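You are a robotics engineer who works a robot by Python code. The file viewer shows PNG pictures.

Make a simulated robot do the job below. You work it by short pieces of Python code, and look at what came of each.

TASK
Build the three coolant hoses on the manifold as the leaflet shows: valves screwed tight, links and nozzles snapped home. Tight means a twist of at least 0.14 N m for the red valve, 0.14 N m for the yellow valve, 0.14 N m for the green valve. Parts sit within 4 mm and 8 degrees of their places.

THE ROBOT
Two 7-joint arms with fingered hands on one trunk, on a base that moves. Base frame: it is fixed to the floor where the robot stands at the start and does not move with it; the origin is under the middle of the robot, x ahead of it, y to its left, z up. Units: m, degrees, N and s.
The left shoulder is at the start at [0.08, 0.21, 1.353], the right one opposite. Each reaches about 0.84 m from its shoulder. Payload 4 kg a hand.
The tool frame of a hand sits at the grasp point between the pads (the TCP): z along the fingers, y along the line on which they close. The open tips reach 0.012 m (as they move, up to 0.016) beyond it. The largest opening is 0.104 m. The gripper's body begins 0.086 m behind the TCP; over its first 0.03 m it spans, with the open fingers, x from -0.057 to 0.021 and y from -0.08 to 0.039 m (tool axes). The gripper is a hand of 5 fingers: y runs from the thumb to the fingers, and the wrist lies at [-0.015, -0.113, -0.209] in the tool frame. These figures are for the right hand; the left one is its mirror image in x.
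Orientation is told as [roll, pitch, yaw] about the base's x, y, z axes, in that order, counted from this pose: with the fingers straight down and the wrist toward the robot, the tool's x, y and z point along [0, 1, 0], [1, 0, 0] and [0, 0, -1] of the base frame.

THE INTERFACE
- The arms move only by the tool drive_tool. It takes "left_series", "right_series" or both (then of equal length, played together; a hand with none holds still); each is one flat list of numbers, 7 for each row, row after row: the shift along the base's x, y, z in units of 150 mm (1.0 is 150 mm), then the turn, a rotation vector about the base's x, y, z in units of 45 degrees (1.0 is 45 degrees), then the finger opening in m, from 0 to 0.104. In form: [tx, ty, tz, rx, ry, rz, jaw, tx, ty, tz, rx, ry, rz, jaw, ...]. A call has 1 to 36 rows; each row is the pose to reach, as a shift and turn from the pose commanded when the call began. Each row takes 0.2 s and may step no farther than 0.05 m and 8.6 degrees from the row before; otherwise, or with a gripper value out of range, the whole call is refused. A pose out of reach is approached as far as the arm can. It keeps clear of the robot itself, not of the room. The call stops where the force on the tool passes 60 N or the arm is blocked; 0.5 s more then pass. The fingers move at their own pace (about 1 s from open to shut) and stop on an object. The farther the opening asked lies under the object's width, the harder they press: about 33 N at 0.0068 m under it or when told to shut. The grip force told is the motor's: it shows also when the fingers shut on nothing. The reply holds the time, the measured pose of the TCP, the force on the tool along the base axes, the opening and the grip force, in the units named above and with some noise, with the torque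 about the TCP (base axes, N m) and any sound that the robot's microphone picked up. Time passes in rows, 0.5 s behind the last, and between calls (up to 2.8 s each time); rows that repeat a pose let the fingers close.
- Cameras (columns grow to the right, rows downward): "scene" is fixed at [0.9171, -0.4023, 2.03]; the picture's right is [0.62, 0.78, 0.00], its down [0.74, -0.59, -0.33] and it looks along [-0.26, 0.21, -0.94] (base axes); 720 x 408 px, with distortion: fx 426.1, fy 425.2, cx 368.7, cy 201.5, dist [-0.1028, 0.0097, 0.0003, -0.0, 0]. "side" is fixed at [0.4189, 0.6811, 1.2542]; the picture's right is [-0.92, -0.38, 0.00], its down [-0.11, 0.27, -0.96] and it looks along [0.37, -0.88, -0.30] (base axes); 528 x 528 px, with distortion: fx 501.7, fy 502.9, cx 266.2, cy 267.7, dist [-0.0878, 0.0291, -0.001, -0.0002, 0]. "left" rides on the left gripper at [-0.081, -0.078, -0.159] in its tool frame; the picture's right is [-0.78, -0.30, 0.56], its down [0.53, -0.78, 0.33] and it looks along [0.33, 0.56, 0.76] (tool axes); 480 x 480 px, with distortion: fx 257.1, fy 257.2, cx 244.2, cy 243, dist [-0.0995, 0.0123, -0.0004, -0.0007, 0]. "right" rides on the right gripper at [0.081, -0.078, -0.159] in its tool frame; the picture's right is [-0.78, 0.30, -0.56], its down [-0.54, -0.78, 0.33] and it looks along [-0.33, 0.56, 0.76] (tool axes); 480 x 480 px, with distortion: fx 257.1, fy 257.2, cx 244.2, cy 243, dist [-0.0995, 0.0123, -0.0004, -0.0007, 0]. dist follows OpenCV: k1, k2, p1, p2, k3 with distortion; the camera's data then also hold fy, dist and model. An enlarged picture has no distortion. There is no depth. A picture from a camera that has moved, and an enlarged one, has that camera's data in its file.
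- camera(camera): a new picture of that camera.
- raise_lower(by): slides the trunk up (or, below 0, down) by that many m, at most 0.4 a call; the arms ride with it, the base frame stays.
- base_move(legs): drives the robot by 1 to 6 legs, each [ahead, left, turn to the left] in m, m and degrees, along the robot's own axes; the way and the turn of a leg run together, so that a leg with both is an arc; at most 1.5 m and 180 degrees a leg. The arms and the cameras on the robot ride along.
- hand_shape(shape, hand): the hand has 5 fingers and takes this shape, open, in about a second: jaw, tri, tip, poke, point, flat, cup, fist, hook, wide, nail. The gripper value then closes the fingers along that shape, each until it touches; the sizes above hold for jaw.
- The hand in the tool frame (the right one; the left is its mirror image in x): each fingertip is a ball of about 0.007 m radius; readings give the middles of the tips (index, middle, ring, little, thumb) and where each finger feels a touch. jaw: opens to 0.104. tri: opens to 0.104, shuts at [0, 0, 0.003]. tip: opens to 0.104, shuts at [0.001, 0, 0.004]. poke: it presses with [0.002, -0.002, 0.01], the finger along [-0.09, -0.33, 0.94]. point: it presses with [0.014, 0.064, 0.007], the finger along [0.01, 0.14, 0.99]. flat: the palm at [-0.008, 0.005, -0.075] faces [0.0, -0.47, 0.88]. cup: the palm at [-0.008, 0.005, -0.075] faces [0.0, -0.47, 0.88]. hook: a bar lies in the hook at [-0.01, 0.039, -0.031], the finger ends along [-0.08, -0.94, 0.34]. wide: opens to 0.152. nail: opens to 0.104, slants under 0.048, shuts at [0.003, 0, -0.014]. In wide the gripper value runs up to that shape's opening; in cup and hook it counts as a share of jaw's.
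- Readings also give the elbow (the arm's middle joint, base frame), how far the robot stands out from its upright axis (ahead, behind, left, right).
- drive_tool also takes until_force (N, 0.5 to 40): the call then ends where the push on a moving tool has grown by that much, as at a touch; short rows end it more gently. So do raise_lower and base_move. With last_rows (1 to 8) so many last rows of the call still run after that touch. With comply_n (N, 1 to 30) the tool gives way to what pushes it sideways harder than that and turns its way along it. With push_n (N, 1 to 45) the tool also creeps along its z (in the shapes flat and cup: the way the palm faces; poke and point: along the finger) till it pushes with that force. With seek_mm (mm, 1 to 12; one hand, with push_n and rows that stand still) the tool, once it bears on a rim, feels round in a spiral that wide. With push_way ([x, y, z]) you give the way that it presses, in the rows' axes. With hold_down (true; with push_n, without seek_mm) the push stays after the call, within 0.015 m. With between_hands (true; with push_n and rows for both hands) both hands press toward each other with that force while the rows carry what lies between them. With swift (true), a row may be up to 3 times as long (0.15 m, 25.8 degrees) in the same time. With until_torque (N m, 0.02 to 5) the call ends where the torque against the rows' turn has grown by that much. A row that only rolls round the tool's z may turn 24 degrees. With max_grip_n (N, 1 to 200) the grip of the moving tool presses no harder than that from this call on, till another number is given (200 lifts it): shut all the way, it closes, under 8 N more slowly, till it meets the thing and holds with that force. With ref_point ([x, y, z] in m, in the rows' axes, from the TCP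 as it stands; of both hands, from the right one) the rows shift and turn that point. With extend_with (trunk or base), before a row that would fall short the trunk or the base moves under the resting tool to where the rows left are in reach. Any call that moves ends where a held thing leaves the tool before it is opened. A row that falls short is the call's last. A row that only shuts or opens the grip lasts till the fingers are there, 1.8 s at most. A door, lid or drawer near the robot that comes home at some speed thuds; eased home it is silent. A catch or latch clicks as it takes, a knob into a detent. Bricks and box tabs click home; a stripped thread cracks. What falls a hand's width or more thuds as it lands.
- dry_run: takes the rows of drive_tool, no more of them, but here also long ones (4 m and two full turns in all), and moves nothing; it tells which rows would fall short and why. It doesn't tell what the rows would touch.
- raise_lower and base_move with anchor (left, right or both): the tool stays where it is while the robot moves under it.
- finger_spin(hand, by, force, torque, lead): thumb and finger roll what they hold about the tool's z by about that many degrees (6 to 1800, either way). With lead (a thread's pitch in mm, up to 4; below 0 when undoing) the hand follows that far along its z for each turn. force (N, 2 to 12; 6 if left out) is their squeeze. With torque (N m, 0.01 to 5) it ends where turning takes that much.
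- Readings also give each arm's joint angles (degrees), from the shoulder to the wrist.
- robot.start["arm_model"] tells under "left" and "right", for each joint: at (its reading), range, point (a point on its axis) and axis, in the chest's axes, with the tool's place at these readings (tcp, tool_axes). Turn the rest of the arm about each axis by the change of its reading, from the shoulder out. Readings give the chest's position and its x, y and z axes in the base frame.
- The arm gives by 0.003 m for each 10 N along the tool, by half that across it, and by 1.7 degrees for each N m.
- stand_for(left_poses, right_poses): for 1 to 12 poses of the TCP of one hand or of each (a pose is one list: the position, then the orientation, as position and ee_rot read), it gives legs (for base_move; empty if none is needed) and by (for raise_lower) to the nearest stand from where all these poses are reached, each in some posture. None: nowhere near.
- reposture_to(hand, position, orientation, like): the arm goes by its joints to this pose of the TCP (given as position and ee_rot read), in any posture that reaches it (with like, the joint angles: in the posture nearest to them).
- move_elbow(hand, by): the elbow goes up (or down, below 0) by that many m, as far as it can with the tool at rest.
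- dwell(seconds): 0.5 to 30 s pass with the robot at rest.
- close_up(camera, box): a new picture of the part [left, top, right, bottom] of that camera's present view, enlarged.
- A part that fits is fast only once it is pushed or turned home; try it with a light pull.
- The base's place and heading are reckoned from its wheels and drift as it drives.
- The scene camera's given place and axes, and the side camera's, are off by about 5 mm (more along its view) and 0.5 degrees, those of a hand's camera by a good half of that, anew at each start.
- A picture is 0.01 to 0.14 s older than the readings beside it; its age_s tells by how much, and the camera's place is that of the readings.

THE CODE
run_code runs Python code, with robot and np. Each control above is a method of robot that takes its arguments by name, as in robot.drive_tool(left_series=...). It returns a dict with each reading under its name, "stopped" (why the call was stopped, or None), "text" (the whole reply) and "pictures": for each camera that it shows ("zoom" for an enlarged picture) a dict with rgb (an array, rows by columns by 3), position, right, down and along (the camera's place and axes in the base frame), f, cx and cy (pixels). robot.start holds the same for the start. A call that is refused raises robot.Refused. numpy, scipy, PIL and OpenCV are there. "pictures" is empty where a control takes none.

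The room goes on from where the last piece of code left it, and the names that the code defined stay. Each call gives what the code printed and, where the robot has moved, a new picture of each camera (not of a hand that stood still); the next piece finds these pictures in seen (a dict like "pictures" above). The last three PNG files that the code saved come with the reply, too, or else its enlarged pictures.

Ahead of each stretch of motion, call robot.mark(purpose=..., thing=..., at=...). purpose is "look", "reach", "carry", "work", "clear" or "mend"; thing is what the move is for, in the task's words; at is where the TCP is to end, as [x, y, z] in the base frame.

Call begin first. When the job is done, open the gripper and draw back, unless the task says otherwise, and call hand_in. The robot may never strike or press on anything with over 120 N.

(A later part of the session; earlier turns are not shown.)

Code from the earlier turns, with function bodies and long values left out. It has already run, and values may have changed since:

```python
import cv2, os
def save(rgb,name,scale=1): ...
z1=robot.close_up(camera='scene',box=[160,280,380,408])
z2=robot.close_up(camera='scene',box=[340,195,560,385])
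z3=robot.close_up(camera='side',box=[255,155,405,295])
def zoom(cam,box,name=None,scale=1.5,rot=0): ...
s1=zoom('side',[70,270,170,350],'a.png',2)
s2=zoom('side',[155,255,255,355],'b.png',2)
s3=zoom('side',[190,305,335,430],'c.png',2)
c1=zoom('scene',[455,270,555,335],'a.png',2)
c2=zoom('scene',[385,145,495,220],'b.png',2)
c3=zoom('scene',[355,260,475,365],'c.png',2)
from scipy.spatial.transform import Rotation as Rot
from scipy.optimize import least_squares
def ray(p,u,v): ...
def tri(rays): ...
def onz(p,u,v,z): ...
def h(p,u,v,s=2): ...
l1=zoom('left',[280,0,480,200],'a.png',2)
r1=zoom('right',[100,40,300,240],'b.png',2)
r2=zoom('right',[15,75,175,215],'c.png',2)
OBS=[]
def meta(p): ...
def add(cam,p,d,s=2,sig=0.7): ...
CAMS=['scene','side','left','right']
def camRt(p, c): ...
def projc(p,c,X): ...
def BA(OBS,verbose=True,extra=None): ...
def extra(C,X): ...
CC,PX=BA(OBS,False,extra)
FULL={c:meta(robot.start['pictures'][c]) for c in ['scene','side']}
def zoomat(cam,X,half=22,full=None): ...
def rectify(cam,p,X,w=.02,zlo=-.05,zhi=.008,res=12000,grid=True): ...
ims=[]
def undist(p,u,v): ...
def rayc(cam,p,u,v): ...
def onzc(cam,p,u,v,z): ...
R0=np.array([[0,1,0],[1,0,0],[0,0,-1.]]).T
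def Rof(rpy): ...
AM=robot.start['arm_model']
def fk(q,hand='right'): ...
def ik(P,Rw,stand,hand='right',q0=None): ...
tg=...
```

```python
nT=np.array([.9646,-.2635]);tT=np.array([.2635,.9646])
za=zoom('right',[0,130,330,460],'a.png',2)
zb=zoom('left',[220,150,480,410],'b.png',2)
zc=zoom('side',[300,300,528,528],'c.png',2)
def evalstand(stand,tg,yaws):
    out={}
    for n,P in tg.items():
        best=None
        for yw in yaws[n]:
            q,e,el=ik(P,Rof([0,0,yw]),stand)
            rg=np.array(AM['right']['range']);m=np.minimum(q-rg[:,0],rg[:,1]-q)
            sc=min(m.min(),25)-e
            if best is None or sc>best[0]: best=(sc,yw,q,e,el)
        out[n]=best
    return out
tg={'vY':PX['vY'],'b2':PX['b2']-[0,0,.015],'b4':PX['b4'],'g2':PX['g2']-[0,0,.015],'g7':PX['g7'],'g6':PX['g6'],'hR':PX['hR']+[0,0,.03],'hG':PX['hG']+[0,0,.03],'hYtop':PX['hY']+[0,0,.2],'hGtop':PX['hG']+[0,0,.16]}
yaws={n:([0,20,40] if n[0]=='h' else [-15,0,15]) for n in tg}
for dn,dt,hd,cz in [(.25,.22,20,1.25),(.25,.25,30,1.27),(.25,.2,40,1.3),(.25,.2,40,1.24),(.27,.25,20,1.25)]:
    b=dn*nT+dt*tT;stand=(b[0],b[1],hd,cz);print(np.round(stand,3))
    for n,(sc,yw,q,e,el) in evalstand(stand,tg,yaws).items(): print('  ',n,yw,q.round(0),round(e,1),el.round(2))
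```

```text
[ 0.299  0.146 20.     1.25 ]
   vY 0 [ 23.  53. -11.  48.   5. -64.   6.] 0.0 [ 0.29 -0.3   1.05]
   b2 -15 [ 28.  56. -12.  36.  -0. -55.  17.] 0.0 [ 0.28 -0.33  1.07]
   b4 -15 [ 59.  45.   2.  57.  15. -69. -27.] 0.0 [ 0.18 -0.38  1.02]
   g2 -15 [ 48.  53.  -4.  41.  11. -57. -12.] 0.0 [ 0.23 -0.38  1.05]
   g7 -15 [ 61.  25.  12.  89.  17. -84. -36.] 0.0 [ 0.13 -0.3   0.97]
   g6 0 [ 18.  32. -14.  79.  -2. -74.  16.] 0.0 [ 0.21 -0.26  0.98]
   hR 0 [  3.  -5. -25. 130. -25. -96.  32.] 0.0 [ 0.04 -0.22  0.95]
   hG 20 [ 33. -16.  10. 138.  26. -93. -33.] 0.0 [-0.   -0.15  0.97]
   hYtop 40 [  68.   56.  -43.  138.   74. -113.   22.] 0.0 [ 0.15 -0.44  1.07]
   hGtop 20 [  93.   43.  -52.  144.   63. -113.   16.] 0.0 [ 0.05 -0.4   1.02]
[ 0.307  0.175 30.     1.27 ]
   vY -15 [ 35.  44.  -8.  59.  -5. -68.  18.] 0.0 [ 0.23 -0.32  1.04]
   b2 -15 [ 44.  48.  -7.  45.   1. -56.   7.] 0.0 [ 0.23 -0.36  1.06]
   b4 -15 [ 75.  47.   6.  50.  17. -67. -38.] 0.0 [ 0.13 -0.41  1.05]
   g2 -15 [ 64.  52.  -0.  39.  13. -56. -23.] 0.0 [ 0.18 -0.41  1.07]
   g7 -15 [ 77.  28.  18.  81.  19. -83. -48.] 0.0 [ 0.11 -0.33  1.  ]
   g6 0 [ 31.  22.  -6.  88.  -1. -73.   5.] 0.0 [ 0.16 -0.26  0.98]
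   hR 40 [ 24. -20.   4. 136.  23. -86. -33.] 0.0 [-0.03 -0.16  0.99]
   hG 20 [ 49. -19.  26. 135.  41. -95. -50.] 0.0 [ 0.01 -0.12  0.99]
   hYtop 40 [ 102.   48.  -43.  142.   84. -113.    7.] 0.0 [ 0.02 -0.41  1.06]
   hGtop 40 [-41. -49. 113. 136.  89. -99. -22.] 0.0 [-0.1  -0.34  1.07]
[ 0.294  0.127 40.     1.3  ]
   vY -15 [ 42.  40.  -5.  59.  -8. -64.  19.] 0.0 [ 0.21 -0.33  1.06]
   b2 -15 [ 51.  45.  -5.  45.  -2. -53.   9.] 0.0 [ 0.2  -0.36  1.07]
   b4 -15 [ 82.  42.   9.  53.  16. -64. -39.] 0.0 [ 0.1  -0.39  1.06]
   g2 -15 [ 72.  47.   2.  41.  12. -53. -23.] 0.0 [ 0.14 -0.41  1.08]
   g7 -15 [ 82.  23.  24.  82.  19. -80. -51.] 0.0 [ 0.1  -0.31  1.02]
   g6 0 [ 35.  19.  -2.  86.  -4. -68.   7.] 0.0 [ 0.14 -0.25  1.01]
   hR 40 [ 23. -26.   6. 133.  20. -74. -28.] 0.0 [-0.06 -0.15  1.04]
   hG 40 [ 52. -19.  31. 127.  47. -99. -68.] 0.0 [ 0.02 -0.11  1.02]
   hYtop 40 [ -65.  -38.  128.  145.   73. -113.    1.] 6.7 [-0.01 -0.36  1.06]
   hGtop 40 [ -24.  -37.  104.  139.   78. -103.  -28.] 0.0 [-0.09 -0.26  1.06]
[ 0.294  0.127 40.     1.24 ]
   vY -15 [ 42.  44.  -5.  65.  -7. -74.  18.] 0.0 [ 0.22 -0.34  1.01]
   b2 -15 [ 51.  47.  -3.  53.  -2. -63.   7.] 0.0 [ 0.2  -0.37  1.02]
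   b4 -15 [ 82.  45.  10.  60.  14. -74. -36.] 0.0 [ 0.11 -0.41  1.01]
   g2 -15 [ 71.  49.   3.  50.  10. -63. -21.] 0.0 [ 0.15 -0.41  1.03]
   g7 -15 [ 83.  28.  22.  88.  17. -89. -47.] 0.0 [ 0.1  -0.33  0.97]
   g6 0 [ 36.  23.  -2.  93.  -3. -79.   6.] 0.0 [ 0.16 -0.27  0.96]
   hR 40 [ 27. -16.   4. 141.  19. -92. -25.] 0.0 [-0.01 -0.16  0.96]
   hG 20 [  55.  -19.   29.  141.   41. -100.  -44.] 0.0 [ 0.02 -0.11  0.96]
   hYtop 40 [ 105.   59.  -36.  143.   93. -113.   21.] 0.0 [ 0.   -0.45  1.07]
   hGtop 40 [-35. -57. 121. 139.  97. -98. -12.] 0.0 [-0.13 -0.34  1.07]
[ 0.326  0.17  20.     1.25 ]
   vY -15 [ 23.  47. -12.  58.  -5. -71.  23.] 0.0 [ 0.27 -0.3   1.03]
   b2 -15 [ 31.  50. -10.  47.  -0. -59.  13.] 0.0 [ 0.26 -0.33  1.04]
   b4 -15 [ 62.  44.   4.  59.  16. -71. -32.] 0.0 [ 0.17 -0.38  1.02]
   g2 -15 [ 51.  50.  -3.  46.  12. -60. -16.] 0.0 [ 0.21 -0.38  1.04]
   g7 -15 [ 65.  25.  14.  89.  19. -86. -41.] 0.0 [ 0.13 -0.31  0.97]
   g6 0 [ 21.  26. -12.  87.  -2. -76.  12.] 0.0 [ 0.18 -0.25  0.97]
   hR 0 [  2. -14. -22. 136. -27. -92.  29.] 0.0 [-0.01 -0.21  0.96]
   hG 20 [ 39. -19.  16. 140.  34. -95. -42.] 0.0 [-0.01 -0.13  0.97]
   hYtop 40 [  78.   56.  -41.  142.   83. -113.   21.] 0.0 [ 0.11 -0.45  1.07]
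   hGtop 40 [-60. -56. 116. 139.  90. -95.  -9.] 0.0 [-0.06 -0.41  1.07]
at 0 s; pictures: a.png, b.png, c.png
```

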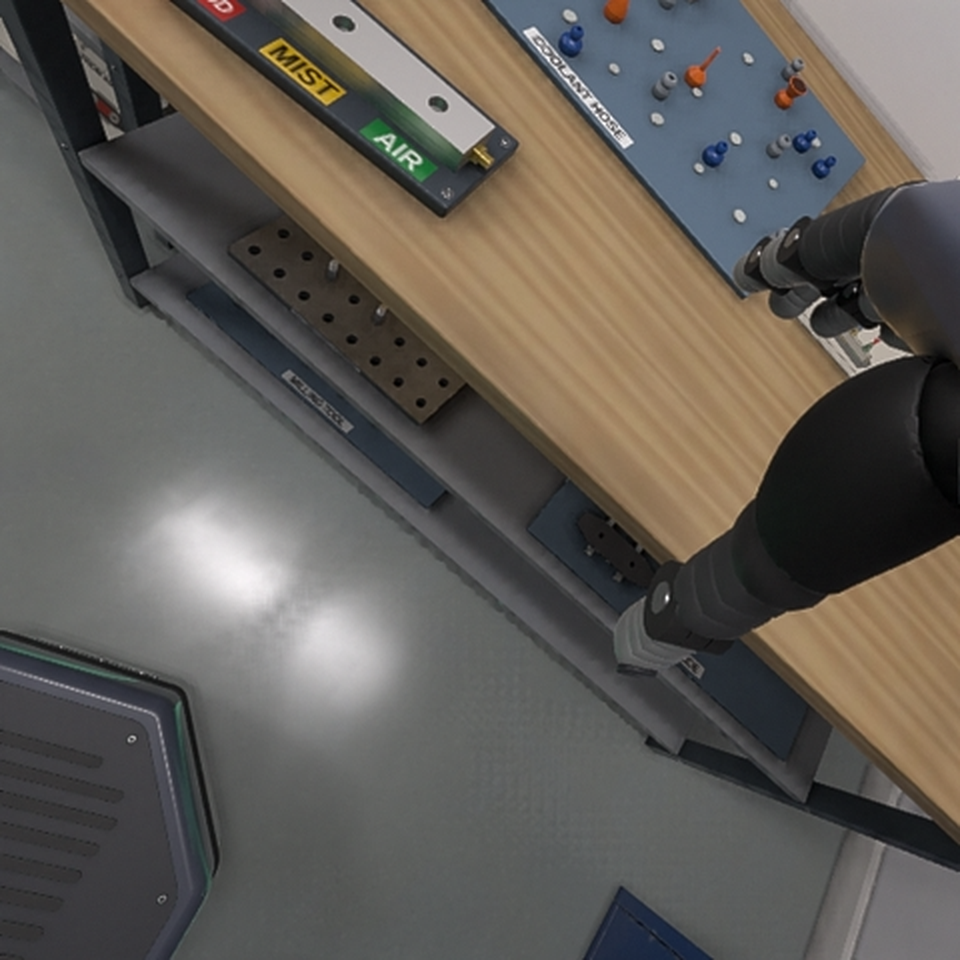

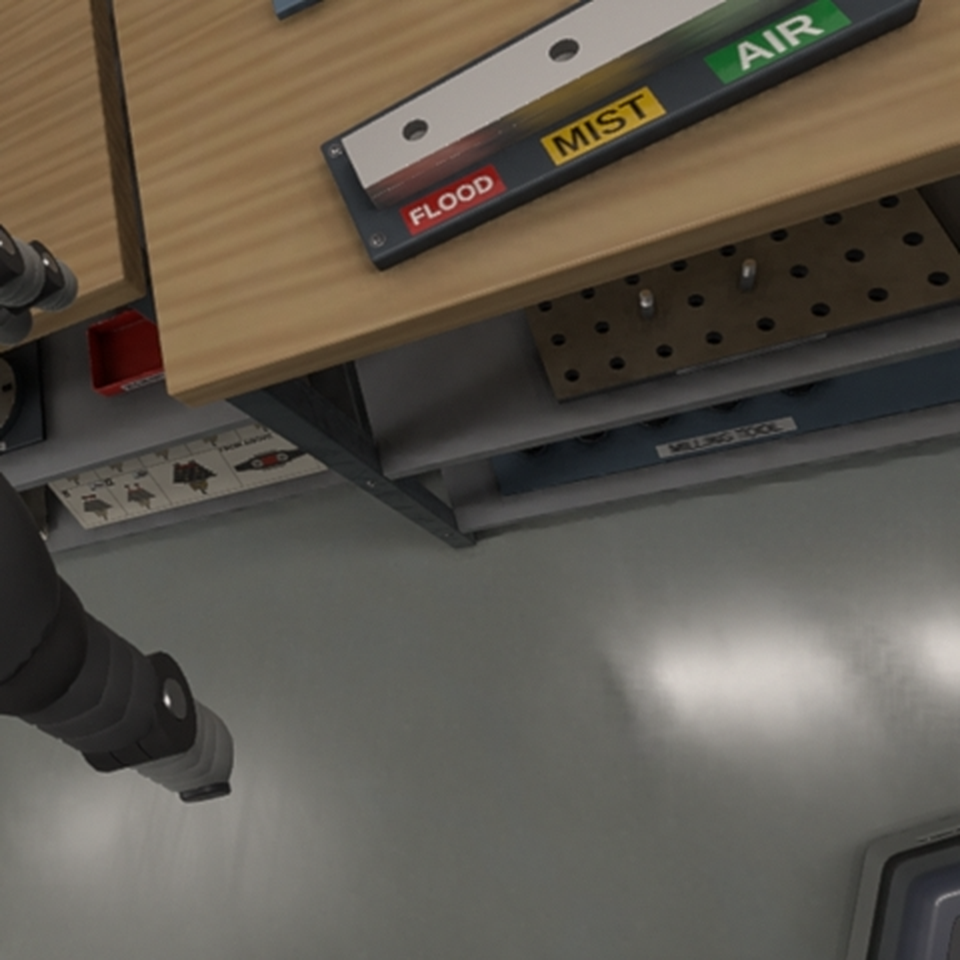

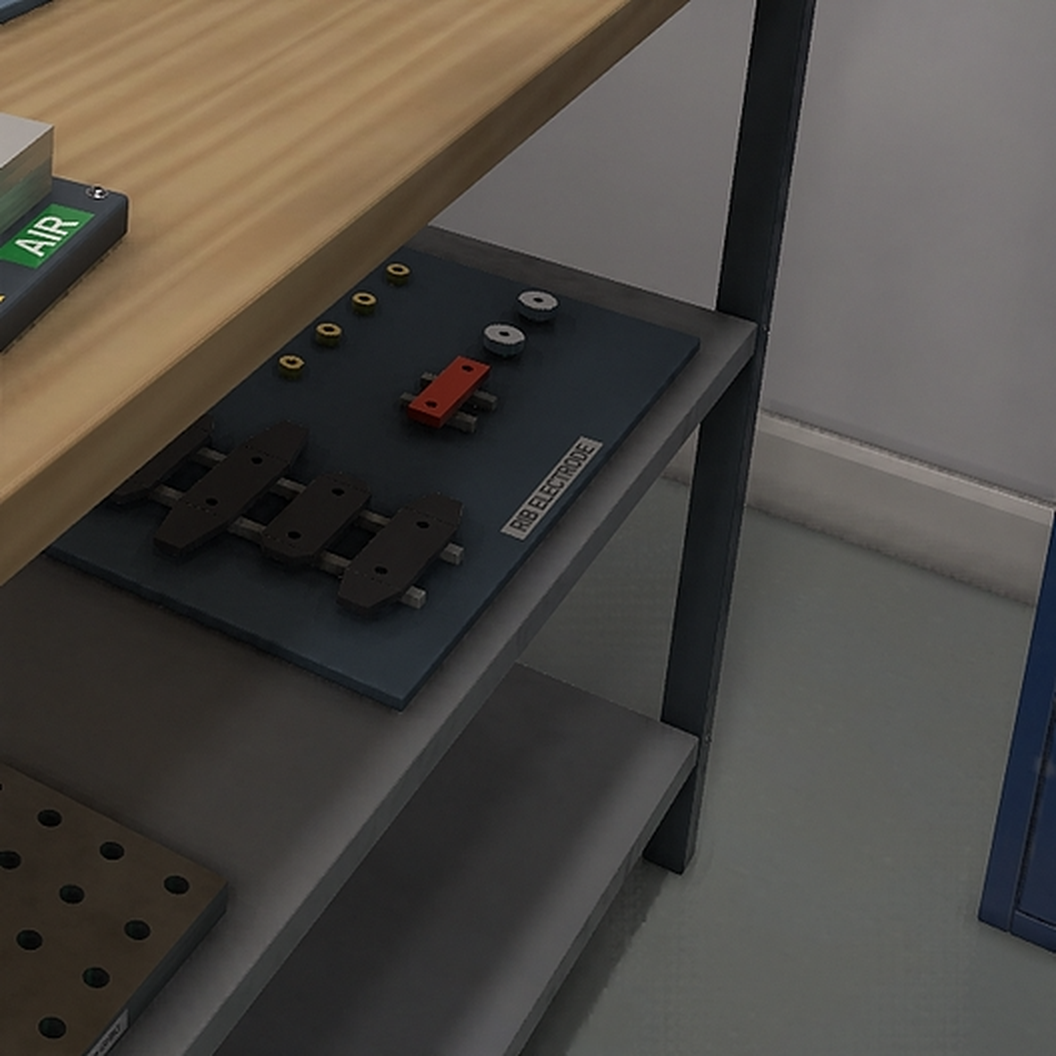

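```python
print('leg foot',onzc('left',zb,470/2,545/2,0)[:2]@nT, onzc('side',zc,683/2,872/2,0)[:2]@nT)
# analytic IK by elbow swivel
m=AM['right'];Sh=np.array(m['point'][1]);Wr=np.array(m['point'][5]);El=np.array(m['point'][3])
L1=np.linalg.norm(El-Sh);L2=np.linalg.norm(Wr-El);TA=np.array(m['tool_axes']).T
wt=TA.T@(Wr-np.array(m['tcp']));a7=TA.T@np.array(m['axis'][6]);print(L1,L2,wt,a7)
def quick(P,yw,stand,sw=25):
    bx,by,hd,cz=stand;Rb=Rot.from_euler('z',hd,degrees=True).as_matrix();Rw=Rof([0,0,yw])
    S=np.array([bx,by,cz])+Rb@Sh;W=np.array(P)+Rw@wt;d=np.linalg.norm(W-S)
    if d>L1+L2: return d,999,None
    u=(W-S)/d;dn=np.array([0,0,-1.]);dn=dn-u*(dn@u);dn/=np.linalg.norm(dn);rt=np.cross(dn,u)
    e=(S+W)/2+np.sqrt(L1**2-d*d/4)*(np.cos(np.radians(sw))*dn+np.sin(np.radians(sw))*rt)
    f=(e-W)/L2
    return d,np.degrees(np.arccos(f@(Rw@a7))),e
far=[PX['vY'],PX['b2']-[0,0,.012],PX['g2']-[0,0,.012],PX['b4']-[0,0,.012]]
for dn,dt,hd,cz in [(.25,.22,20,1.35),(.25,.15,20,1.35),(.25,.1,20,1.35),(.25,.1,30,1.35),(.24,.1,40,1.35),(.25,.05,30,1.35),(.25,.1,20,1.3),(.25,.1,15,1.28),(.25,.15,10,1.28),(.25,.15,10,1.25),(.25,.15,10,1.4)]:
    b=dn*nT+dt*tT;stand=(b[0],b[1],hd,cz)
    print((dn,dt),np.round(stand,3),'far',[round(min(quick(P,y,stand)[0] for y in(-15,0,15)),3) for P in far])
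    for yw in (0,25,50):
        print('     yaw',yw,[(round(quick(P,yw,stand)[0],2),round(quick(P,yw,stand)[1])) for P in [PX['hR']+[0,0,.04],PX['hG']+[0,0,.04],PX['hR']+[0,0,.15],PX['hY']+[0,0,.19],PX['hG']+[0,0,.15]]])
```

```text
leg foot 0.5766131060430058 0.580891003762009
0.3007290807354686 0.30067462480229357 [-0.01500029 -0.11350081 -0.20920011] [-2.7130000e-05  6.0185623e-01  7.9864197e-01]
(0.25, 0.22) [ 0.299  0.146 20.     1.35 ] far [np.float64(0.562), np.float64(0.594), np.float64(0.585), np.float64(0.55)]
     yaw 0 [(np.float64(0.27), 93), (np.float64(0.23), 119), (np.float64(0.21), 68), (np.float64(0.15), 65), (np.float64(0.15), 90)]
     yaw 25 [(np.float64(0.26), 110), (np.float64(0.25), 112), (np.float64(0.2), 83), (np.float64(0.15), 76), (np.float64(0.17), 87)]
     yaw 50 [(np.float64(0.28), 112), (np.float64(0.28), 96), (np.float64(0.21), 87), (np.float64(0.19), 76), (np.float64(0.22), 78)]
(0.25, 0.15) [ 0.281  0.079 20.     1.35 ] far [np.float64(0.585), np.float64(0.609), np.float64(0.577), np.float64(0.528)]
     yaw 0 [(np.float64(0.32), 87), (np.float64(0.24), 108), (np.float64(0.27), 65), (np.float64(0.2), 58), (np.float64(0.17), 80)]
     yaw 25 [(np.float64(0.3), 104), (np.float64(0.25), 116), (np.float64(0.24), 79), (np.float64(0.19), 72), (np.float64(0.18), 89)]
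     yaw 50 [(np.float64(0.31), 111), (np.float64(0.27), 105), (np.float64(0.25), 87), (np.float64(0.21), 78), (np.float64(0.21), 84)]
(0.25, 0.1) [ 0.268  0.031 20.     1.35 ] far [np.float64(0.606), np.float64(0.623), np.float64(0.576), np.float64(0.518)]
     yaw 0 [(np.float64(0.36), 85), (np.float64(0.26), 99), (np.float64(0.31), 65), (np.float64(0.24), 57), (np.float64(0.2), 73)]
     yaw 25 [(np.float64(0.33), 101), (np.float64(0.26), 113), (np.float64(0.29), 79), (np.float64(0.22), 71), (np.float64(0.19), 86)]
     yaw 50 [(np.float64(0.34), 110), (np.float64(0.28), 109), (np.float64(0.29), 88), (np.float64(0.23), 79), (np.float64(0.22), 86)]
(0.25, 0.1) [ 0.268  0.031 30.     1.35 ] far [np.float64(0.575), np.float64(0.597), np.float64(0.559), np.float64(0.508)]
     yaw 0 [(np.float64(0.32), 84), (np.float64(0.24), 104), (np.float64(0.27), 62), (np.float64(0.2), 55), (np.float64(0.16), 76)]
     yaw 25 [(np.float64(0.3), 101), (np.float64(0.24), 117), (np.float64(0.25), 77), (np.float64(0.18), 70), (np.float64(0.16), 89)]
     yaw 50 [(np.float64(0.31), 110), (np.float64(0.26), 109), (np.float64(0.25), 87), (np.float64(0.2), 77), (np.float64(0.19), 86)]
(0.24, 0.1) [2.58e-01 3.30e-02 4.00e+01 1.35e+00] far [np.float64(0.558), np.float64(0.585), np.float64(0.558), np.float64(0.515)]
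     yaw 0 [(np.float64(0.3), 85), (np.float64(0.23), 112), (np.float64(0.24), 62), (np.float64(0.17), 57), (np.float64(0.14), 83)]
     yaw 25 [(np.float64(0.28), 104), (np.float64(0.23), 119), (np.float64(0.22), 78), (np.float64(0.16), 72), (np.float64(0.15), 91)]
     yaw 50 [(np.float64(0.28), 112), (np.float64(0.26), 105), (np.float64(0.22), 87), (np.float64(0.18), 77), (np.float64(0.19), 83)]
(0.25, 0.05) [ 2.54e-01 -1.80e-02  3.00e+01  1.35e+00] far [np.float64(0.598), np.float64(0.612), np.float64(0.56), np.float64(0.499)]
     yaw 0 [(np.float64(0.36), 83), (np.float64(0.26), 95), (np.float64(0.32), 63), (np.float64(0.24), 55), (np.float64(0.2), 69)]
     yaw 25 [(np.float64(0.34), 99), (np.float64(0.26), 112), (np.float64(0.29), 77), (np.float64(0.22), 69), (np.float64(0.19), 84)]
     yaw 50 [(np.float64(0.34), 109), (np.float64(0.27), 111), (np.float64(0.29), 87), (np.float64(0.23), 78), (np.float64(0.21), 87)]
(0.25, 0.1) [ 0.268  0.031 20.     1.3  ] far [np.float64(0.589), np.float64(0.604), np.float64(0.556), np.float64(0.495)]
     yaw 0 [(np.float64(0.33), 76), (np.float64(0.23), 88), (np.float64(0.3), 56), (np.float64(0.23), 46), (np.float64(0.18), 58)]
     yaw 25 [(np.float64(0.31), 91), (np.float64(0.23), 102), (np.float64(0.27), 69), (np.float64(0.22), 58), (np.float64(0.18), 71)]
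     yaw 50 [(np.float64(0.31), 100), (np.float64(0.25), 99), (np.float64(0.28), 78), (np.float64(0.23), 68), (np.float64(0.21), 75)]
(0.25, 0.1) [ 0.268  0.031 15.     1.28 ] far [np.float64(0.601), np.float64(0.613), np.float64(0.561), np.float64(0.496)]
     yaw 0 [(np.float64(0.34), 74), (np.float64(0.23), 82), (np.float64(0.32), 55), (np.float64(0.25), 45), (np.float64(0.2), 53)]
     yaw 25 [(np.float64(0.32), 88), (np.float64(0.23), 95), (np.float64(0.29), 67), (np.float64(0.24), 56), (np.float64(0.19), 66)]
     yaw 50 [(np.float64(0.32), 96), (np.float64(0.25), 95), (np.float64(0.3), 76), (np.float64(0.25), 66), (np.float64(0.22), 72)]
(0.25, 0.15) [ 0.281  0.079 10.     1.28 ] far [np.float64(0.596), np.float64(0.614), np.float64(0.572), np.float64(0.514)]
     yaw 0 [(np.float64(0.31), 75), (np.float64(0.22), 87), (np.float64(0.29), 55), (np.float64(0.23), 45), (np.float64(0.18), 56)]
     yaw 25 [(np.float64(0.3), 89), (np.float64(0.22), 97), (np.float64(0.27), 66), (np.float64(0.22), 57), (np.float64(0.19), 68)]
     yaw 50 [(np.float64(0.3), 96), (np.float64(0.25), 93), (np.float64(0.28), 75), (np.float64(0.24), 66), (np.float64(0.22), 72)]
(0.25, 0.15) [ 0.281  0.079 10.     1.25 ] far [np.float64(0.589), np.float64(0.606), np.float64(0.563), np.float64(0.504)]
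     yaw 0 [(np.float64(0.3), 70), (np.float64(0.21), 79), (np.float64(0.29), 49), (np.float64(0.24), 39), (np.float64(0.18), 48)]
     yaw 25 [(np.float64(0.28), 83), (np.float64(0.21), 89), (np.float64(0.27), 61), (np.float64(0.23), 51), (np.float64(0.19), 60)]
     yaw 50 [(np.float64(0.29), 90), (np.float64(0.24), 87), (np.float64(0.28), 70), (np.float64(0.25), 61), (np.float64(0.22), 67)]
(0.25, 0.15) [ 0.281  0.079 10.     1.4  ] far [np.float64(0.637), np.float64(0.66), np.float64(0.621), np.float64(0.568)]
     yaw 0 [(np.float64(0.38), 97), (np.float64(0.3), 113), (np.float64(0.32), 77), (np.float64(0.25), 72), (np.float64(0.23), 90)]
     yaw 25 [(np.float64(0.36), 113), (np.float64(0.31), 123), (np.float64(0.3), 92), (np.float64(0.24), 86), (np.float64(0.23), 100)]
     yaw 50 [(np.float64(0.37), 120), (np.float64(0.33), 115), (np.float64(0.31), 98), (np.float64(0.26), 90), (np.float64(0.26), 95)]
at 0 s; pictures: none, as the robot has not moved
```

```python
b=.258*nT+.15*tT;stand=(b[0],b[1],25,1.352)
print(np.round(stand,3),'far',[[round(quick(P,y,stand)[0],3) for y in(-15,0,15)] for P in far])
th=np.radians(25);d=b-np.array([-.0016,.0018])
leg=Rot.from_euler('z',-th/2).as_matrix()[:2,:2]@d/(np.sin(th/2)/(th/2));print(leg)
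LOG=[]
def show(r,keys=('position','ee_rot','force','moment','grip_width','grasp_force')):
    global ST
    ST=r;LOG.append({k:v for k,v in r.items() if k!='pictures'})
    print('t',r['time'],'stop:',r['stopped'],*[f"{k}={np.round(r['right_'+k],4).tolist()}" for k in keys])
    known=('time','left_','right_position','right_ee_rot','right_force','right_moment','right_grip_width','right_grasp_force','right_shape','right_fingertips','right_joint','right_elbow','trunk travel','robot x','stands out','chest')
    for ln in r['text'].split('\n'):
        if not ln.startswith(known) and ln.strip(): print('   |',ln)
    return r
robot.mark(purpose='reach',thing='red valve',at=[float(x) for x in PX['vR']])
r=robot.base_move(legs=[[float(leg[0]),float(leg[1]),25]]);print(r['text'])
r=robot.hand_shape(shape='tip',hand='right');print(r['text']);ST=r
```

```text
[ 0.288  0.077 25.     1.352] far [[np.float64(0.569), np.float64(0.564), np.float64(0.568)], [np.float64(0.59), np.float64(0.59), np.float64(0.599)], [np.float64(0.562), np.float64(0.572), np.float64(0.59)], [np.float64(0.519), np.float64(0.534), np.float64(0.555)]]
[0.30171844 0.01044838]
time: 3.0
left_position: [0.6478, 0.5066, 1.1403]
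left_ee_rot: [0.0, 0.1, 24.3]
left_force: [0.6, 0.5, -0.1]
left_moment: [-0.01, -0.02, 0.0]
left_grip_width: 0.1038
left_grasp_force: 0.1
left_shape: jaw
left_fingertips: [[-0.0056, 0.0583, 0.0026], [0.0102, 0.0583, 0.0038], [0.0284, 0.0596, -0.0004], [0.0426, 0.0575, -0.0194], [0.0004, -0.0588, 0.002]]
left_joint angles: [13.8, 34.3, -4.7, 110.6, 8.5, -107.9, -3.8]
left_elbow: [0.4036, 0.3937, 1.0945]
right_position: [0.7841, 0.0825, 1.151]
right_ee_rot: [0.1, 0.1, 24.3]
right_force: [0.4, -0.6, 0.9]
right_moment: [-0.03, 0.02, 0.02]
right_grip_width: 0.1037
right_grasp_force: 0.1
right_shape: jaw
right_fingertips: [[0.0052, 0.0571, 0.0032], [-0.0108, 0.0591, 0.0039], [-0.0275, 0.0594, -0.0002], [-0.0429, 0.0571, -0.0184], [0.0004, -0.0592, 0.0023]]
right_joint angles: [13.7, 31.5, -15.6, 122.5, 7.4, -115.5, 7.9]
right_elbow: [0.5945, -0.0626, 1.0872]
trunk travel left (down, up): [-0.728, 0.112]
robot x, y, heading: [0.2956, 0.0725, 24.6]
stands out: [0.577, 0.27, 0.311, 0.299]
chest position: [0.2962, 0.0764, 1.354]
chest axes: [[0.911, 0.4124, -0.0028], [-0.4124, 0.911, -0.0002], [0.0024, 0.0013, 1.0]]
time: 3.9
left_position: [0.6473, 0.5063, 1.1405]
left_ee_rot: [0.0, 0.1, 24.3]
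left_force: [-0.3, 0.0, 0.4]
left_moment: [0.02, 0.0, -0.03]
left_grip_width: 0.1038
left_grasp_force: 0.1
left_shape: jaw
left_fingertips: [[-0.0056, 0.0583, 0.0026], [0.0102, 0.0583, 0.0038], [0.0284, 0.0596, -0.0004], [0.0426, 0.0575, -0.0194], [0.0004, -0.0588, 0.002]]
left_joint angles: [13.8, 34.3, -4.7, 110.6, 8.5, -107.9, -3.8]
left_elbow: [0.4036, 0.3937, 1.0945]
right_position: [0.7836, 0.0821, 1.151]
right_ee_rot: [0.1, 0.1, 24.2]
right_force: [0.0, 0.2, 0.4]
right_moment: [-0.01, 0.04, 0.0]
right_grip_width: 0.0975
right_grasp_force: 0.0
right_shape: tip
right_fingertips: [[-0.0005, 0.0577, 0.0018], [-0.0092, -0.0024, -0.0433], [-0.0254, -0.0078, -0.0515], [-0.0354, -0.0089, -0.055], [0.0004, -0.0592, 0.0023]]
right_joint angles: [13.7, 31.5, -15.6, 122.5, 7.3, -115.5, 7.9]
right_elbow: [0.5945, -0.0626, 1.0872]
trunk travel left (down, up): [-0.728, 0.112]
robot x, y, heading: [0.2956, 0.0724, 24.5]
stands out: [0.576, 0.27, 0.311, 0.299]
chest position: [0.2969, 0.0758, 1.3526]
chest axes: [[0.911, 0.4123, -0.0023], [-0.4123, 0.911, -0.0001], [0.002, 0.001, 1.0]]
at 4 s; pictures: scene, right, left, side
```

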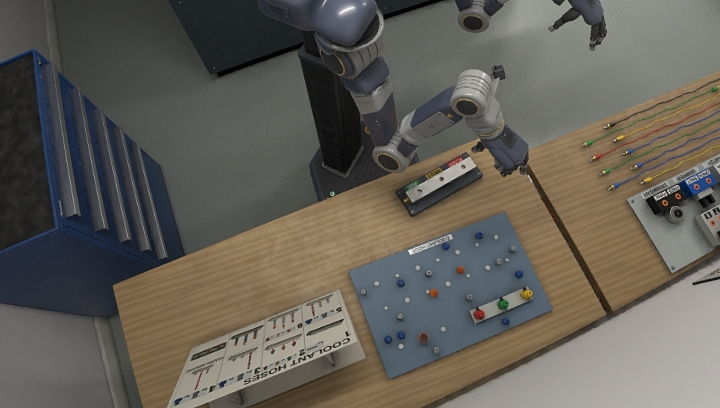

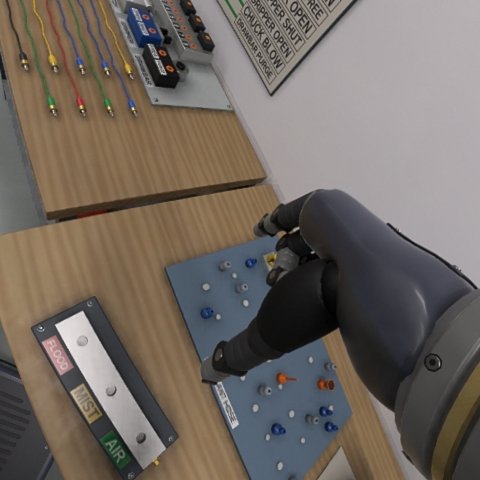

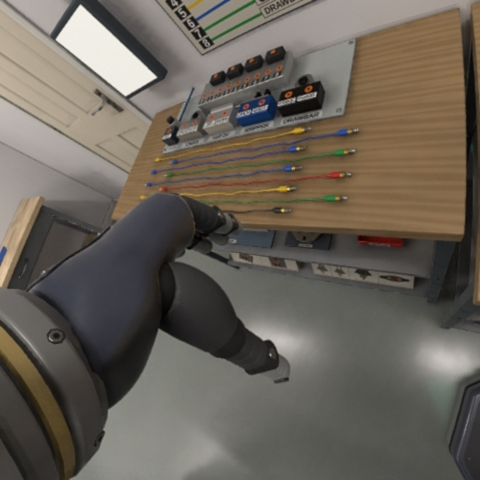

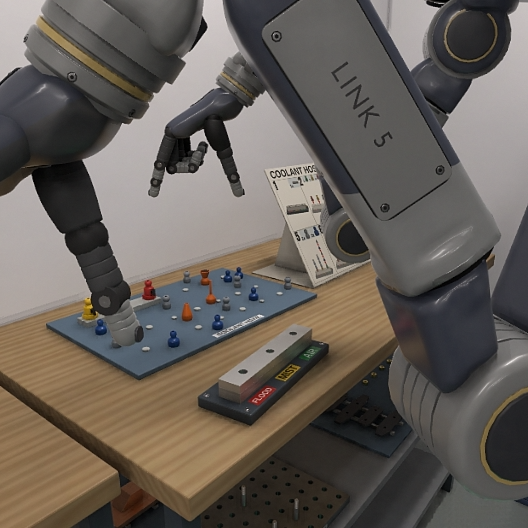

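```python
from scipy import ndimage as ndi
for i in range(4):
    p=robot.camera(camera='right');q=p['pictures']['right'];print(q['position'],q['along'],p.get('right_position'),p.get('right_ee_rot'))
FR=meta(q)
def planeimg(cam,p,X,w=.012,res=10000,pf=None):
    a=np.arange(-w,w+1e-9,1/res);G=np.array(X)+a[None,:,None]*np.array([0,-1.,0])+a[:,None,None]*np.array([-1.,0,0])
    uv=(pf or (lambda G:projc(p,CC[cam],G)))(G).astype('float32')
    return cv2.remap(np.asarray(p['rgb']).astype('uint8'),uv[...,0],uv[...,1],cv2.INTER_CUBIC)
za=zoom('right',[20,290,190,480],'a.png',2)
zb=zoom('right',[235,350,350,465],'b.png',2)
zc=zoom('right',[185,240,285,340],'c.png',2)
```

```text
[0.6803 0.1249 1.3103] [ 0.6426 -0.0756 -0.7624] None None
[0.6803 0.1248 1.3103] [ 0.6426 -0.0756 -0.7624] None None
[0.6803 0.1248 1.3103] [ 0.6426 -0.0756 -0.7624] None None
[0.6803 0.1249 1.3103] [ 0.6426 -0.0756 -0.7624] None None
at 12 s; pictures: a.png, b.png, c.png
```

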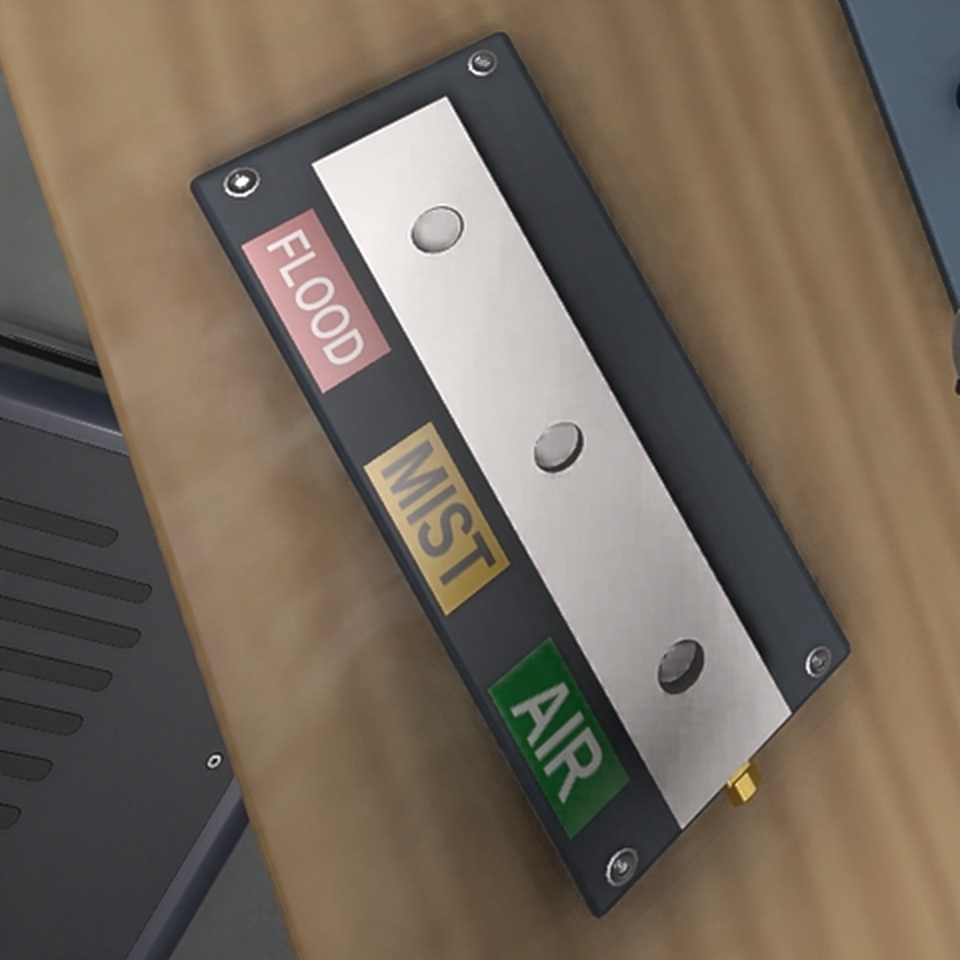

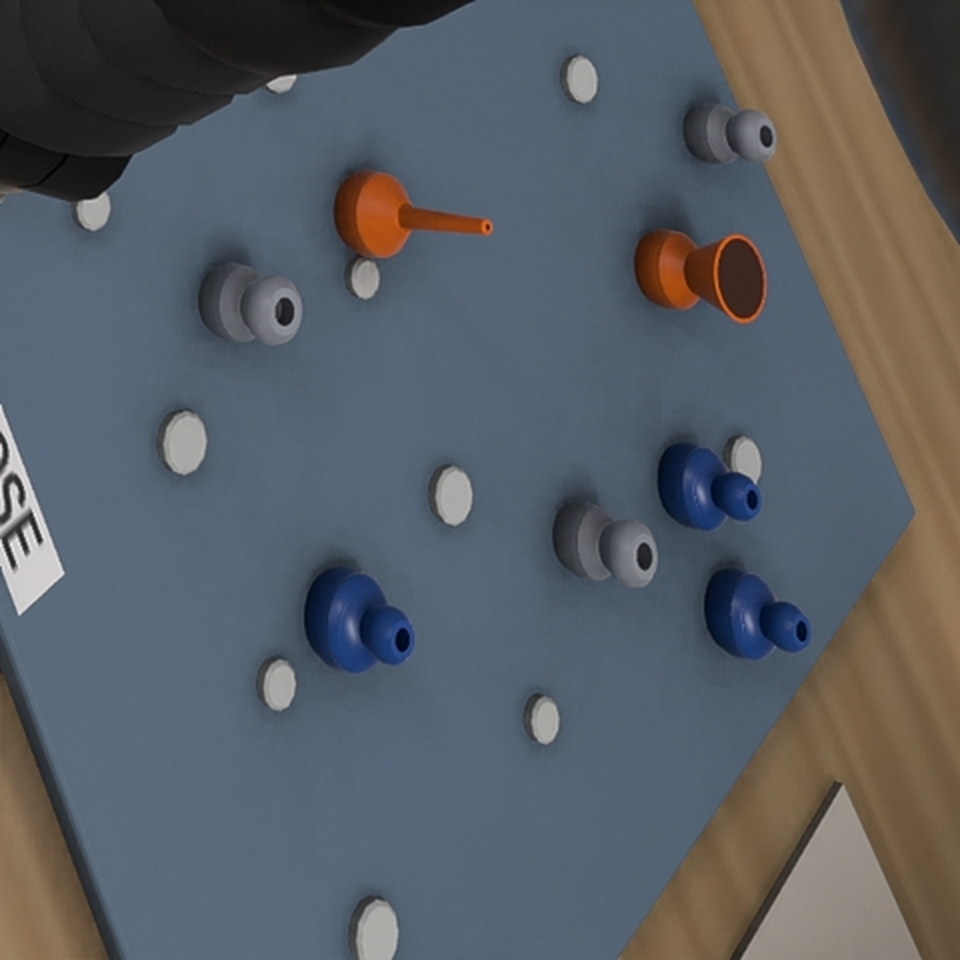

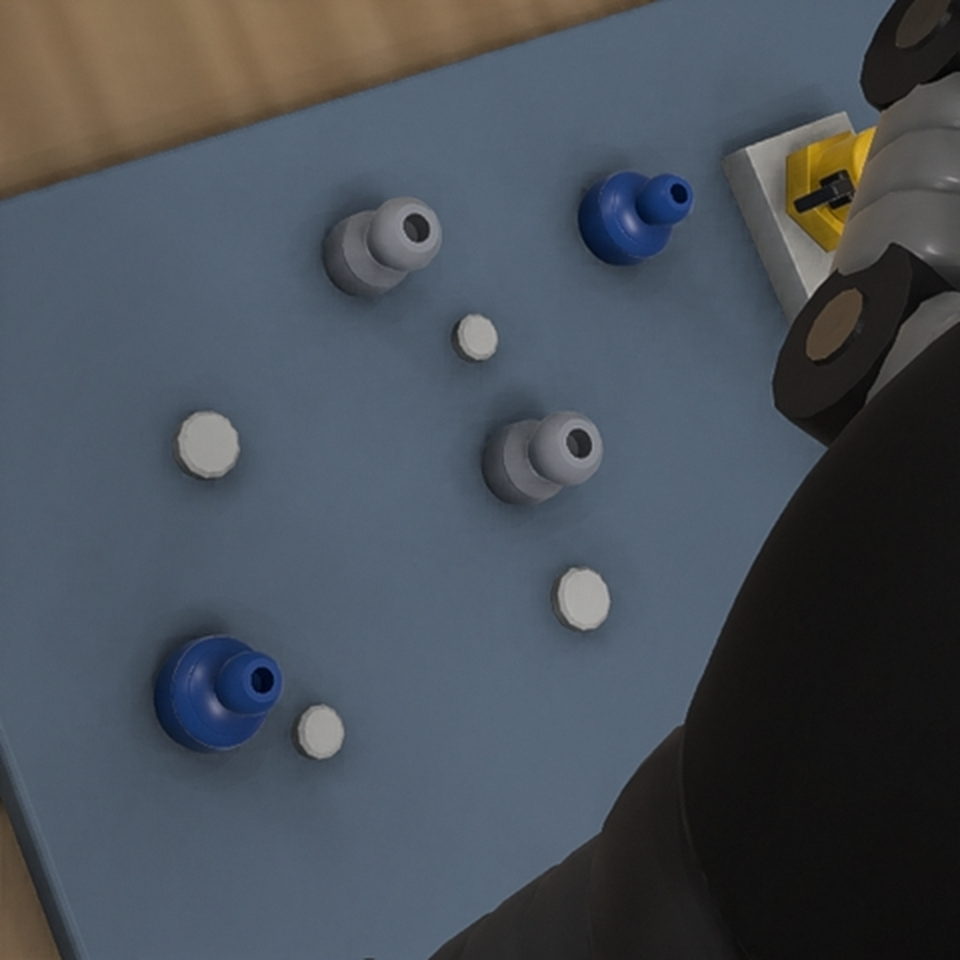

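```python
for o in OBS: o[2]['old']=True
add('right',za,dict(hR=(437,229),hY=(559,446),hG=(680,666)))
add('right',zb,dict(g2=(766,136),nF=(741,278),nN=(487,227),g4=(285,312),b5=(402,638),g3=(644,557),b3=(752,499),b4=(802,630)))
add('right',zc,dict(g6=(417,228),g5=(579,443),b1=(678,192),b7=(262,680)))
c0=np.array([.3,.07,0])
def toOld(X,T): return (np.asarray(X)-c0)@Rot.from_euler('z',T[2]).as_matrix().T+c0+np.array([T[0],T[1],0])
def isold(cam,p): return cam in('scene','side') or p.get('old',False)
def BA2(verbose=True):
    global CC,PX,TT
    names=sorted({o[1] for o in OBS})
    x0=np.concatenate([np.concatenate([CC[c] for c in CAMS]),TT]+[PX[n] for n in names])
    def unpack(x): return {c:x[6*i:6*i+6] for i,c in enumerate(CAMS)},x[24:27],{n:x[27+3*i:30+3*i] for i,n in enumerate(names)}
    groups={}
    for o in OBS: groups.setdefault((o[0],tuple(o[2]['position']),tuple(o[2]['along']),o[2]['cx'],o[2]['cy'],o[2]['f']),[]).append(o)
    G=[(g[0][0],g[0][2],[o[1] for o in g],np.array([[o[3],o[4]] for o in g]),np.array([[o[5]] for o in g])) for g in groups.values()]
    def errs(C,T,X):
        for cam,p,ns,uv,s in G:
            Y=np.array([X[n] for n in ns])
            if isold(cam,p): Y=toOld(Y,T)
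            yield cam,ns,(projc(p,C[cam],Y)-uv),s
    def res(x):
        C,T,X=unpack(x);r=[(e/s).ravel() for cam,ns,e,s in errs(C,T,X)]
        for c in CAMS:
            k=1 if c in('scene','side') else .55
            r+=[C[c][:3]/(np.array([.003,.003,.005])*k),C[c][3:]/(np.radians(.35)*k)]
        for g in 'bgvh':
            zs=np.array([X[n][2] for n in names if n[0]==g and len(n)==2]);r.append((zs-zs.mean())/.0002)
        r+=[T/np.array([.01,.01,.02]),np.array(extra(C,X))/3]
        return np.concatenate(r)
    s=least_squares(res,x0,loss='soft_l1',x_scale=.001)
    CC,TT,X=unpack(s.x);PX.update(X)
    cov=np.linalg.inv(s.jac.T@s.jac);sd=np.sqrt(np.diag(cov))
    if verbose:
        print('T',TT.round(4),'right',(CC['right'][:3]*1000).round(1),np.degrees(CC['right'][3:]).round(2),'sd',(sd[18:21]*1000).round(1),np.degrees(sd[21:24]).round(2))
        print([(cam[:2],round(float(np.abs(e).max()),1)) for cam,ns,e,s_ in errs(CC,TT,X)])
        print({n:X[n].round(4).tolist() for n in names}); print('sd vR',sd[27+3*names.index('vR'):][:3].round(4),'hR',sd[27+3*names.index('hR'):][:3].round(4), 'scale',np.linalg.norm(X['hR']-X['hG']).round(4),np.linalg.norm(X['vR']-X['vY']).round(4))
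TT=np.zeros(3);BA2()
def proj(cam,p,X): return projc(p,CC[cam],toOld(X,TT) if isold(cam,p) else X)
def campose(cam,p):
    R,t=camRt(p,CC[cam])
    if isold(cam,p):
        Rz=Rot.from_euler('z',-TT[2]).as_matrix();return Rz@R,Rz@(t-c0-np.array([TT[0],TT[1],0]))+c0
    return R,t
def rayc(cam,p,u,v):
    R,t=campose(cam,p);x,y=undist(p,u,v);d=R@np.array([x,y,1.]);return t,d/np.linalg.norm(d)
# camera mount in the tool frame, from all readings so far
def mount(p,pos,rpy):
    R=np.array([p['right'],p['down'],p['along']]).T;Rt=Rof(rpy);return Rt.T@R,Rt.T@(p['position']-np.array(pos))
print(mount(robot.start['pictures']['right'],robot.start['right_position'],robot.start['right_ee_rot']))
print(mount(FR,ST['right_position'],ST['right_ee_rot']))
```

```text
T [-0.0004 -0.0043  0.0013] right [-0.5  1.8  1.5] [ 0.13 -0.02  0.19] sd [1.4 1.8 2.1] [0.09 0.11 0.11]
[('si', 0.4), ('si', 0.4), ('si', 0.5), ('si', 1.0), ('sc', 0.3), ('sc', 0.4), ('sc', 0.5), ('sc', 0.4), ('le', 1.0), ('ri', 0.9), ('ri', 0.3), ('ri', 0.3), ('ri', 0.5), ('ri', 0.6)]
{'b1': [1.0243, 0.0398, 0.8975], 'b2': [1.0917, -0.0768, 0.8976], 'b3': [0.944, -0.3142, 0.8975], 'b4': [0.931, -0.3475, 0.8976], 'b5': [0.8389, -0.2285, 0.8975], 'b6': [0.8389, -0.0658, 0.8976], 'b7': [0.8748, 0.0276, 0.8976], 'g1': [0.9821, -0.1121, 0.8977], 'g2': [1.0285, -0.2683, 0.8977], 'g3': [0.9054, -0.2866, 0.8977], 'g4': [0.8662, -0.1543, 0.8977], 'g5': [0.9626, 0.0161, 0.8977], 'g6': [0.9621, 0.0723, 0.8976], 'g7': [0.7951, -0.3218, 0.8976], 'hG': [0.6757, -0.0264, 0.9074], 'hR': [0.6971, 0.1221, 0.9073], 'hY': [0.6865, 0.0478, 0.9073], 'nC': [0.9131, -0.0789, 0.9046], 'nF': [0.983, -0.2746, 0.9037], 'nN': [0.9137, -0.1762, 0.9213], 'vG': [1.0526, -0.0556, 0.9207], 'vR': [1.0317, -0.1223, 0.9207], 'vY': [1.0739, 0.0112, 0.9208]}
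sd vR [0.0021 0.0021 0.0021] hR [0.0018 0.0018 0.0021] scale 0.15 0.14
(array([[-0.77435133, -0.53545739, -0.33725505],
       [ 0.2953    , -0.7772    ,  0.5556    ],
       [-0.5596064 ,  0.33063292,  0.76002739]]), array([ 0.08075487, -0.0783    , -0.15881908]))
(array([[-0.77562758, -0.53571287, -0.33370126],
       [ 0.29652873, -0.77613989,  0.556468  ],
       [-0.55717296,  0.33262064,  0.76084868]]), array([ 0.08166146, -0.07695522, -0.15902365]))
at 12 s; pictures: none, as the robot has not moved
```

```python
MR=np.array([[-0.775,-0.5356,-0.3355],[0.296,-0.7767,0.556],[-0.5584,0.3316,0.7604]]);U,_,Vt=np.linalg.svd(MR);MR=U@Vt
MP=np.array([.081,-.078,-.159]);MOUNTS=[]
def tcp_from(p):
    R=np.array([p['right'],p['down'],p['along']]).T;U,_,Vt=np.linalg.svd(R);Rt=U@Vt@MR.T
    return np.array(p['position'])-Rt@MP,Rt
def rpy_of(R): return Rot.from_matrix(R@R0.T).as_euler('xyz',degrees=True)
def now():
    global FR
    FR=meta(robot.camera(camera='right')['pictures']['right']);return tcp_from(FR)
def rows_for(P0,Rs,pts,R1,j0,j1,vmax=.042,acc=.014,rend=.8,jspan=(0,.8),rnd=.03,vend=None):
    P=[np.array(P0)]+[np.array(p,float) for p in pts];C=[P[0]]
    for i in range(1,len(P)-1):
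        a=P[i-1]-P[i];b=P[i+1]-P[i];la,lb=np.linalg.norm(a),np.linalg.norm(b)
        rr=rnd[i-1] if hasattr(rnd,'__len__') else rnd
        A=P[i]+a/la*min(rr,la/2);B=P[i]+b/lb*min(rr,lb/2)
        for t in np.linspace(0,1,12): C.append((1-t)**2*A+2*t*(1-t)*P[i]+t*t*B)
    C.append(P[-1]);C=np.array(C);s=np.r_[0,np.cumsum(np.linalg.norm(np.diff(C,axis=0),axis=1))];L=max(s[-1],1e-9)
    rv=Rot.from_matrix(R1@Rs.T).as_rotvec();ang=np.degrees(np.linalg.norm(rv))
    for n in range(1,37):
        k=np.arange(n);v=np.minimum(np.minimum((k+.7)*acc,(n-k-.3)*(vend or acc)),vmax)
        if v.sum()<L and n<36: continue
        u=np.cumsum(v)/v.sum();tt=(k+1)/n
        w=np.clip(tt/rend,0,1) if n>3 else tt
        w=.5*w+.5*w*w*(3-2*w)
        if np.max(np.diff(np.r_[0,w]))*ang<8.2: break
    rows=[]
    for i in range(n):
        p=np.array([np.interp(u[i]*L,s,C[:,d]) for d in range(3)])
        jw=np.clip((tt[i]-jspan[0])/(jspan[1]-jspan[0]),0,1)
        rows+=list((p-P[0])/.15)+list(np.degrees(rv*w[i])/45)+[j0+(j1-j0)*jw]
    return [float(x) for x in rows]
JAW=.0975
def go(pts,rpy=None,jaw=None,dry=False,frm=None,opts={},quiet=False,**kw):
    global JAW
    P0,Rs=frm or now();R1=Rs if rpy is None else Rof(rpy);j=JAW if jaw is None else jaw
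    rows=rows_for(P0,Rs,pts,R1,JAW,j,**kw)
    if dry: print(len(rows)//7,robot.dry_run(right_series=rows)['text']);return
    r=robot.drive_tool(right_series=rows,**opts);JAW=j;show(r);P,R=now()
    MOUNTS.append(mount(FR,r['right_position'],r['right_ee_rot']))
    print('   at',P.round(4),rpy_of(R).round(2),'err mm',((P-np.array(pts[-1]))*1000).round(1),'q',r['right_joint angles'],'elbow',r['right_elbow'],'chest z',r['chest position'][2]);return r
def mark(pu,th,at): robot.mark(purpose=pu,thing=th,at=[float(x) for x in at])
G=PX['vR']+[0,0,-.0015]
go([G+[-.01,.01,.07],G+[0,0,.028]],[0,0,0],.036,dry=True)
mark('reach','red valve',G)
go([G+[-.01,.01,.07],G+[0,0,.028]],[0,0,0],.036)
print(ST['right_fingertips'])
za=zoomat('right',PX['vR']+[0,0,.005],70,FR);save(za['rgb'],'a.png',2)
zs=zoomat('side',PX['vR']+[0,0,.01],40);save(zs['rgb'],'b.png',2)
```

```text
12 every row is in reach
right fingertips at the last pose, as now bent (base frame): [[1.089, -0.124, 0.946], [1.027, -0.133, 0.994], [1.024, -0.149, 1.003], [1.022, -0.161, 1.01], [0.971, -0.124, 0.945]]
t 19.8 stop: None position=[1.0304, -0.1244, 0.9468] ee_rot=[0.0, -0.1, 0.2] force=[0.2, -0.3, 0.1] moment=[0.01, 0.01, 0.01] grip_width=0.0337 grasp_force=0.2
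   | right joints allow a turn about the tool's z of: [90.0, -60.0]
   at [ 1.0316 -0.1239  0.9479] [ 0.05 -0.04  0.12] err mm [-0.1 -1.6  0.6] q [32.9, 37.9, -2.8, 58.6, 6.2, -59.6, -7.2] elbow [0.6201, -0.1077, 1.1063] chest z 1.3542
[[0.0002, 0.0248, 0.0043], [-0.0089, -0.0047, -0.0461], [-0.0253, -0.0068, -0.0543], [-0.0357, -0.0078, -0.0616], [-0.0004, -0.0259, 0.0038]]
at 20 s; pictures: scene, right, side, a.png, b.png
```

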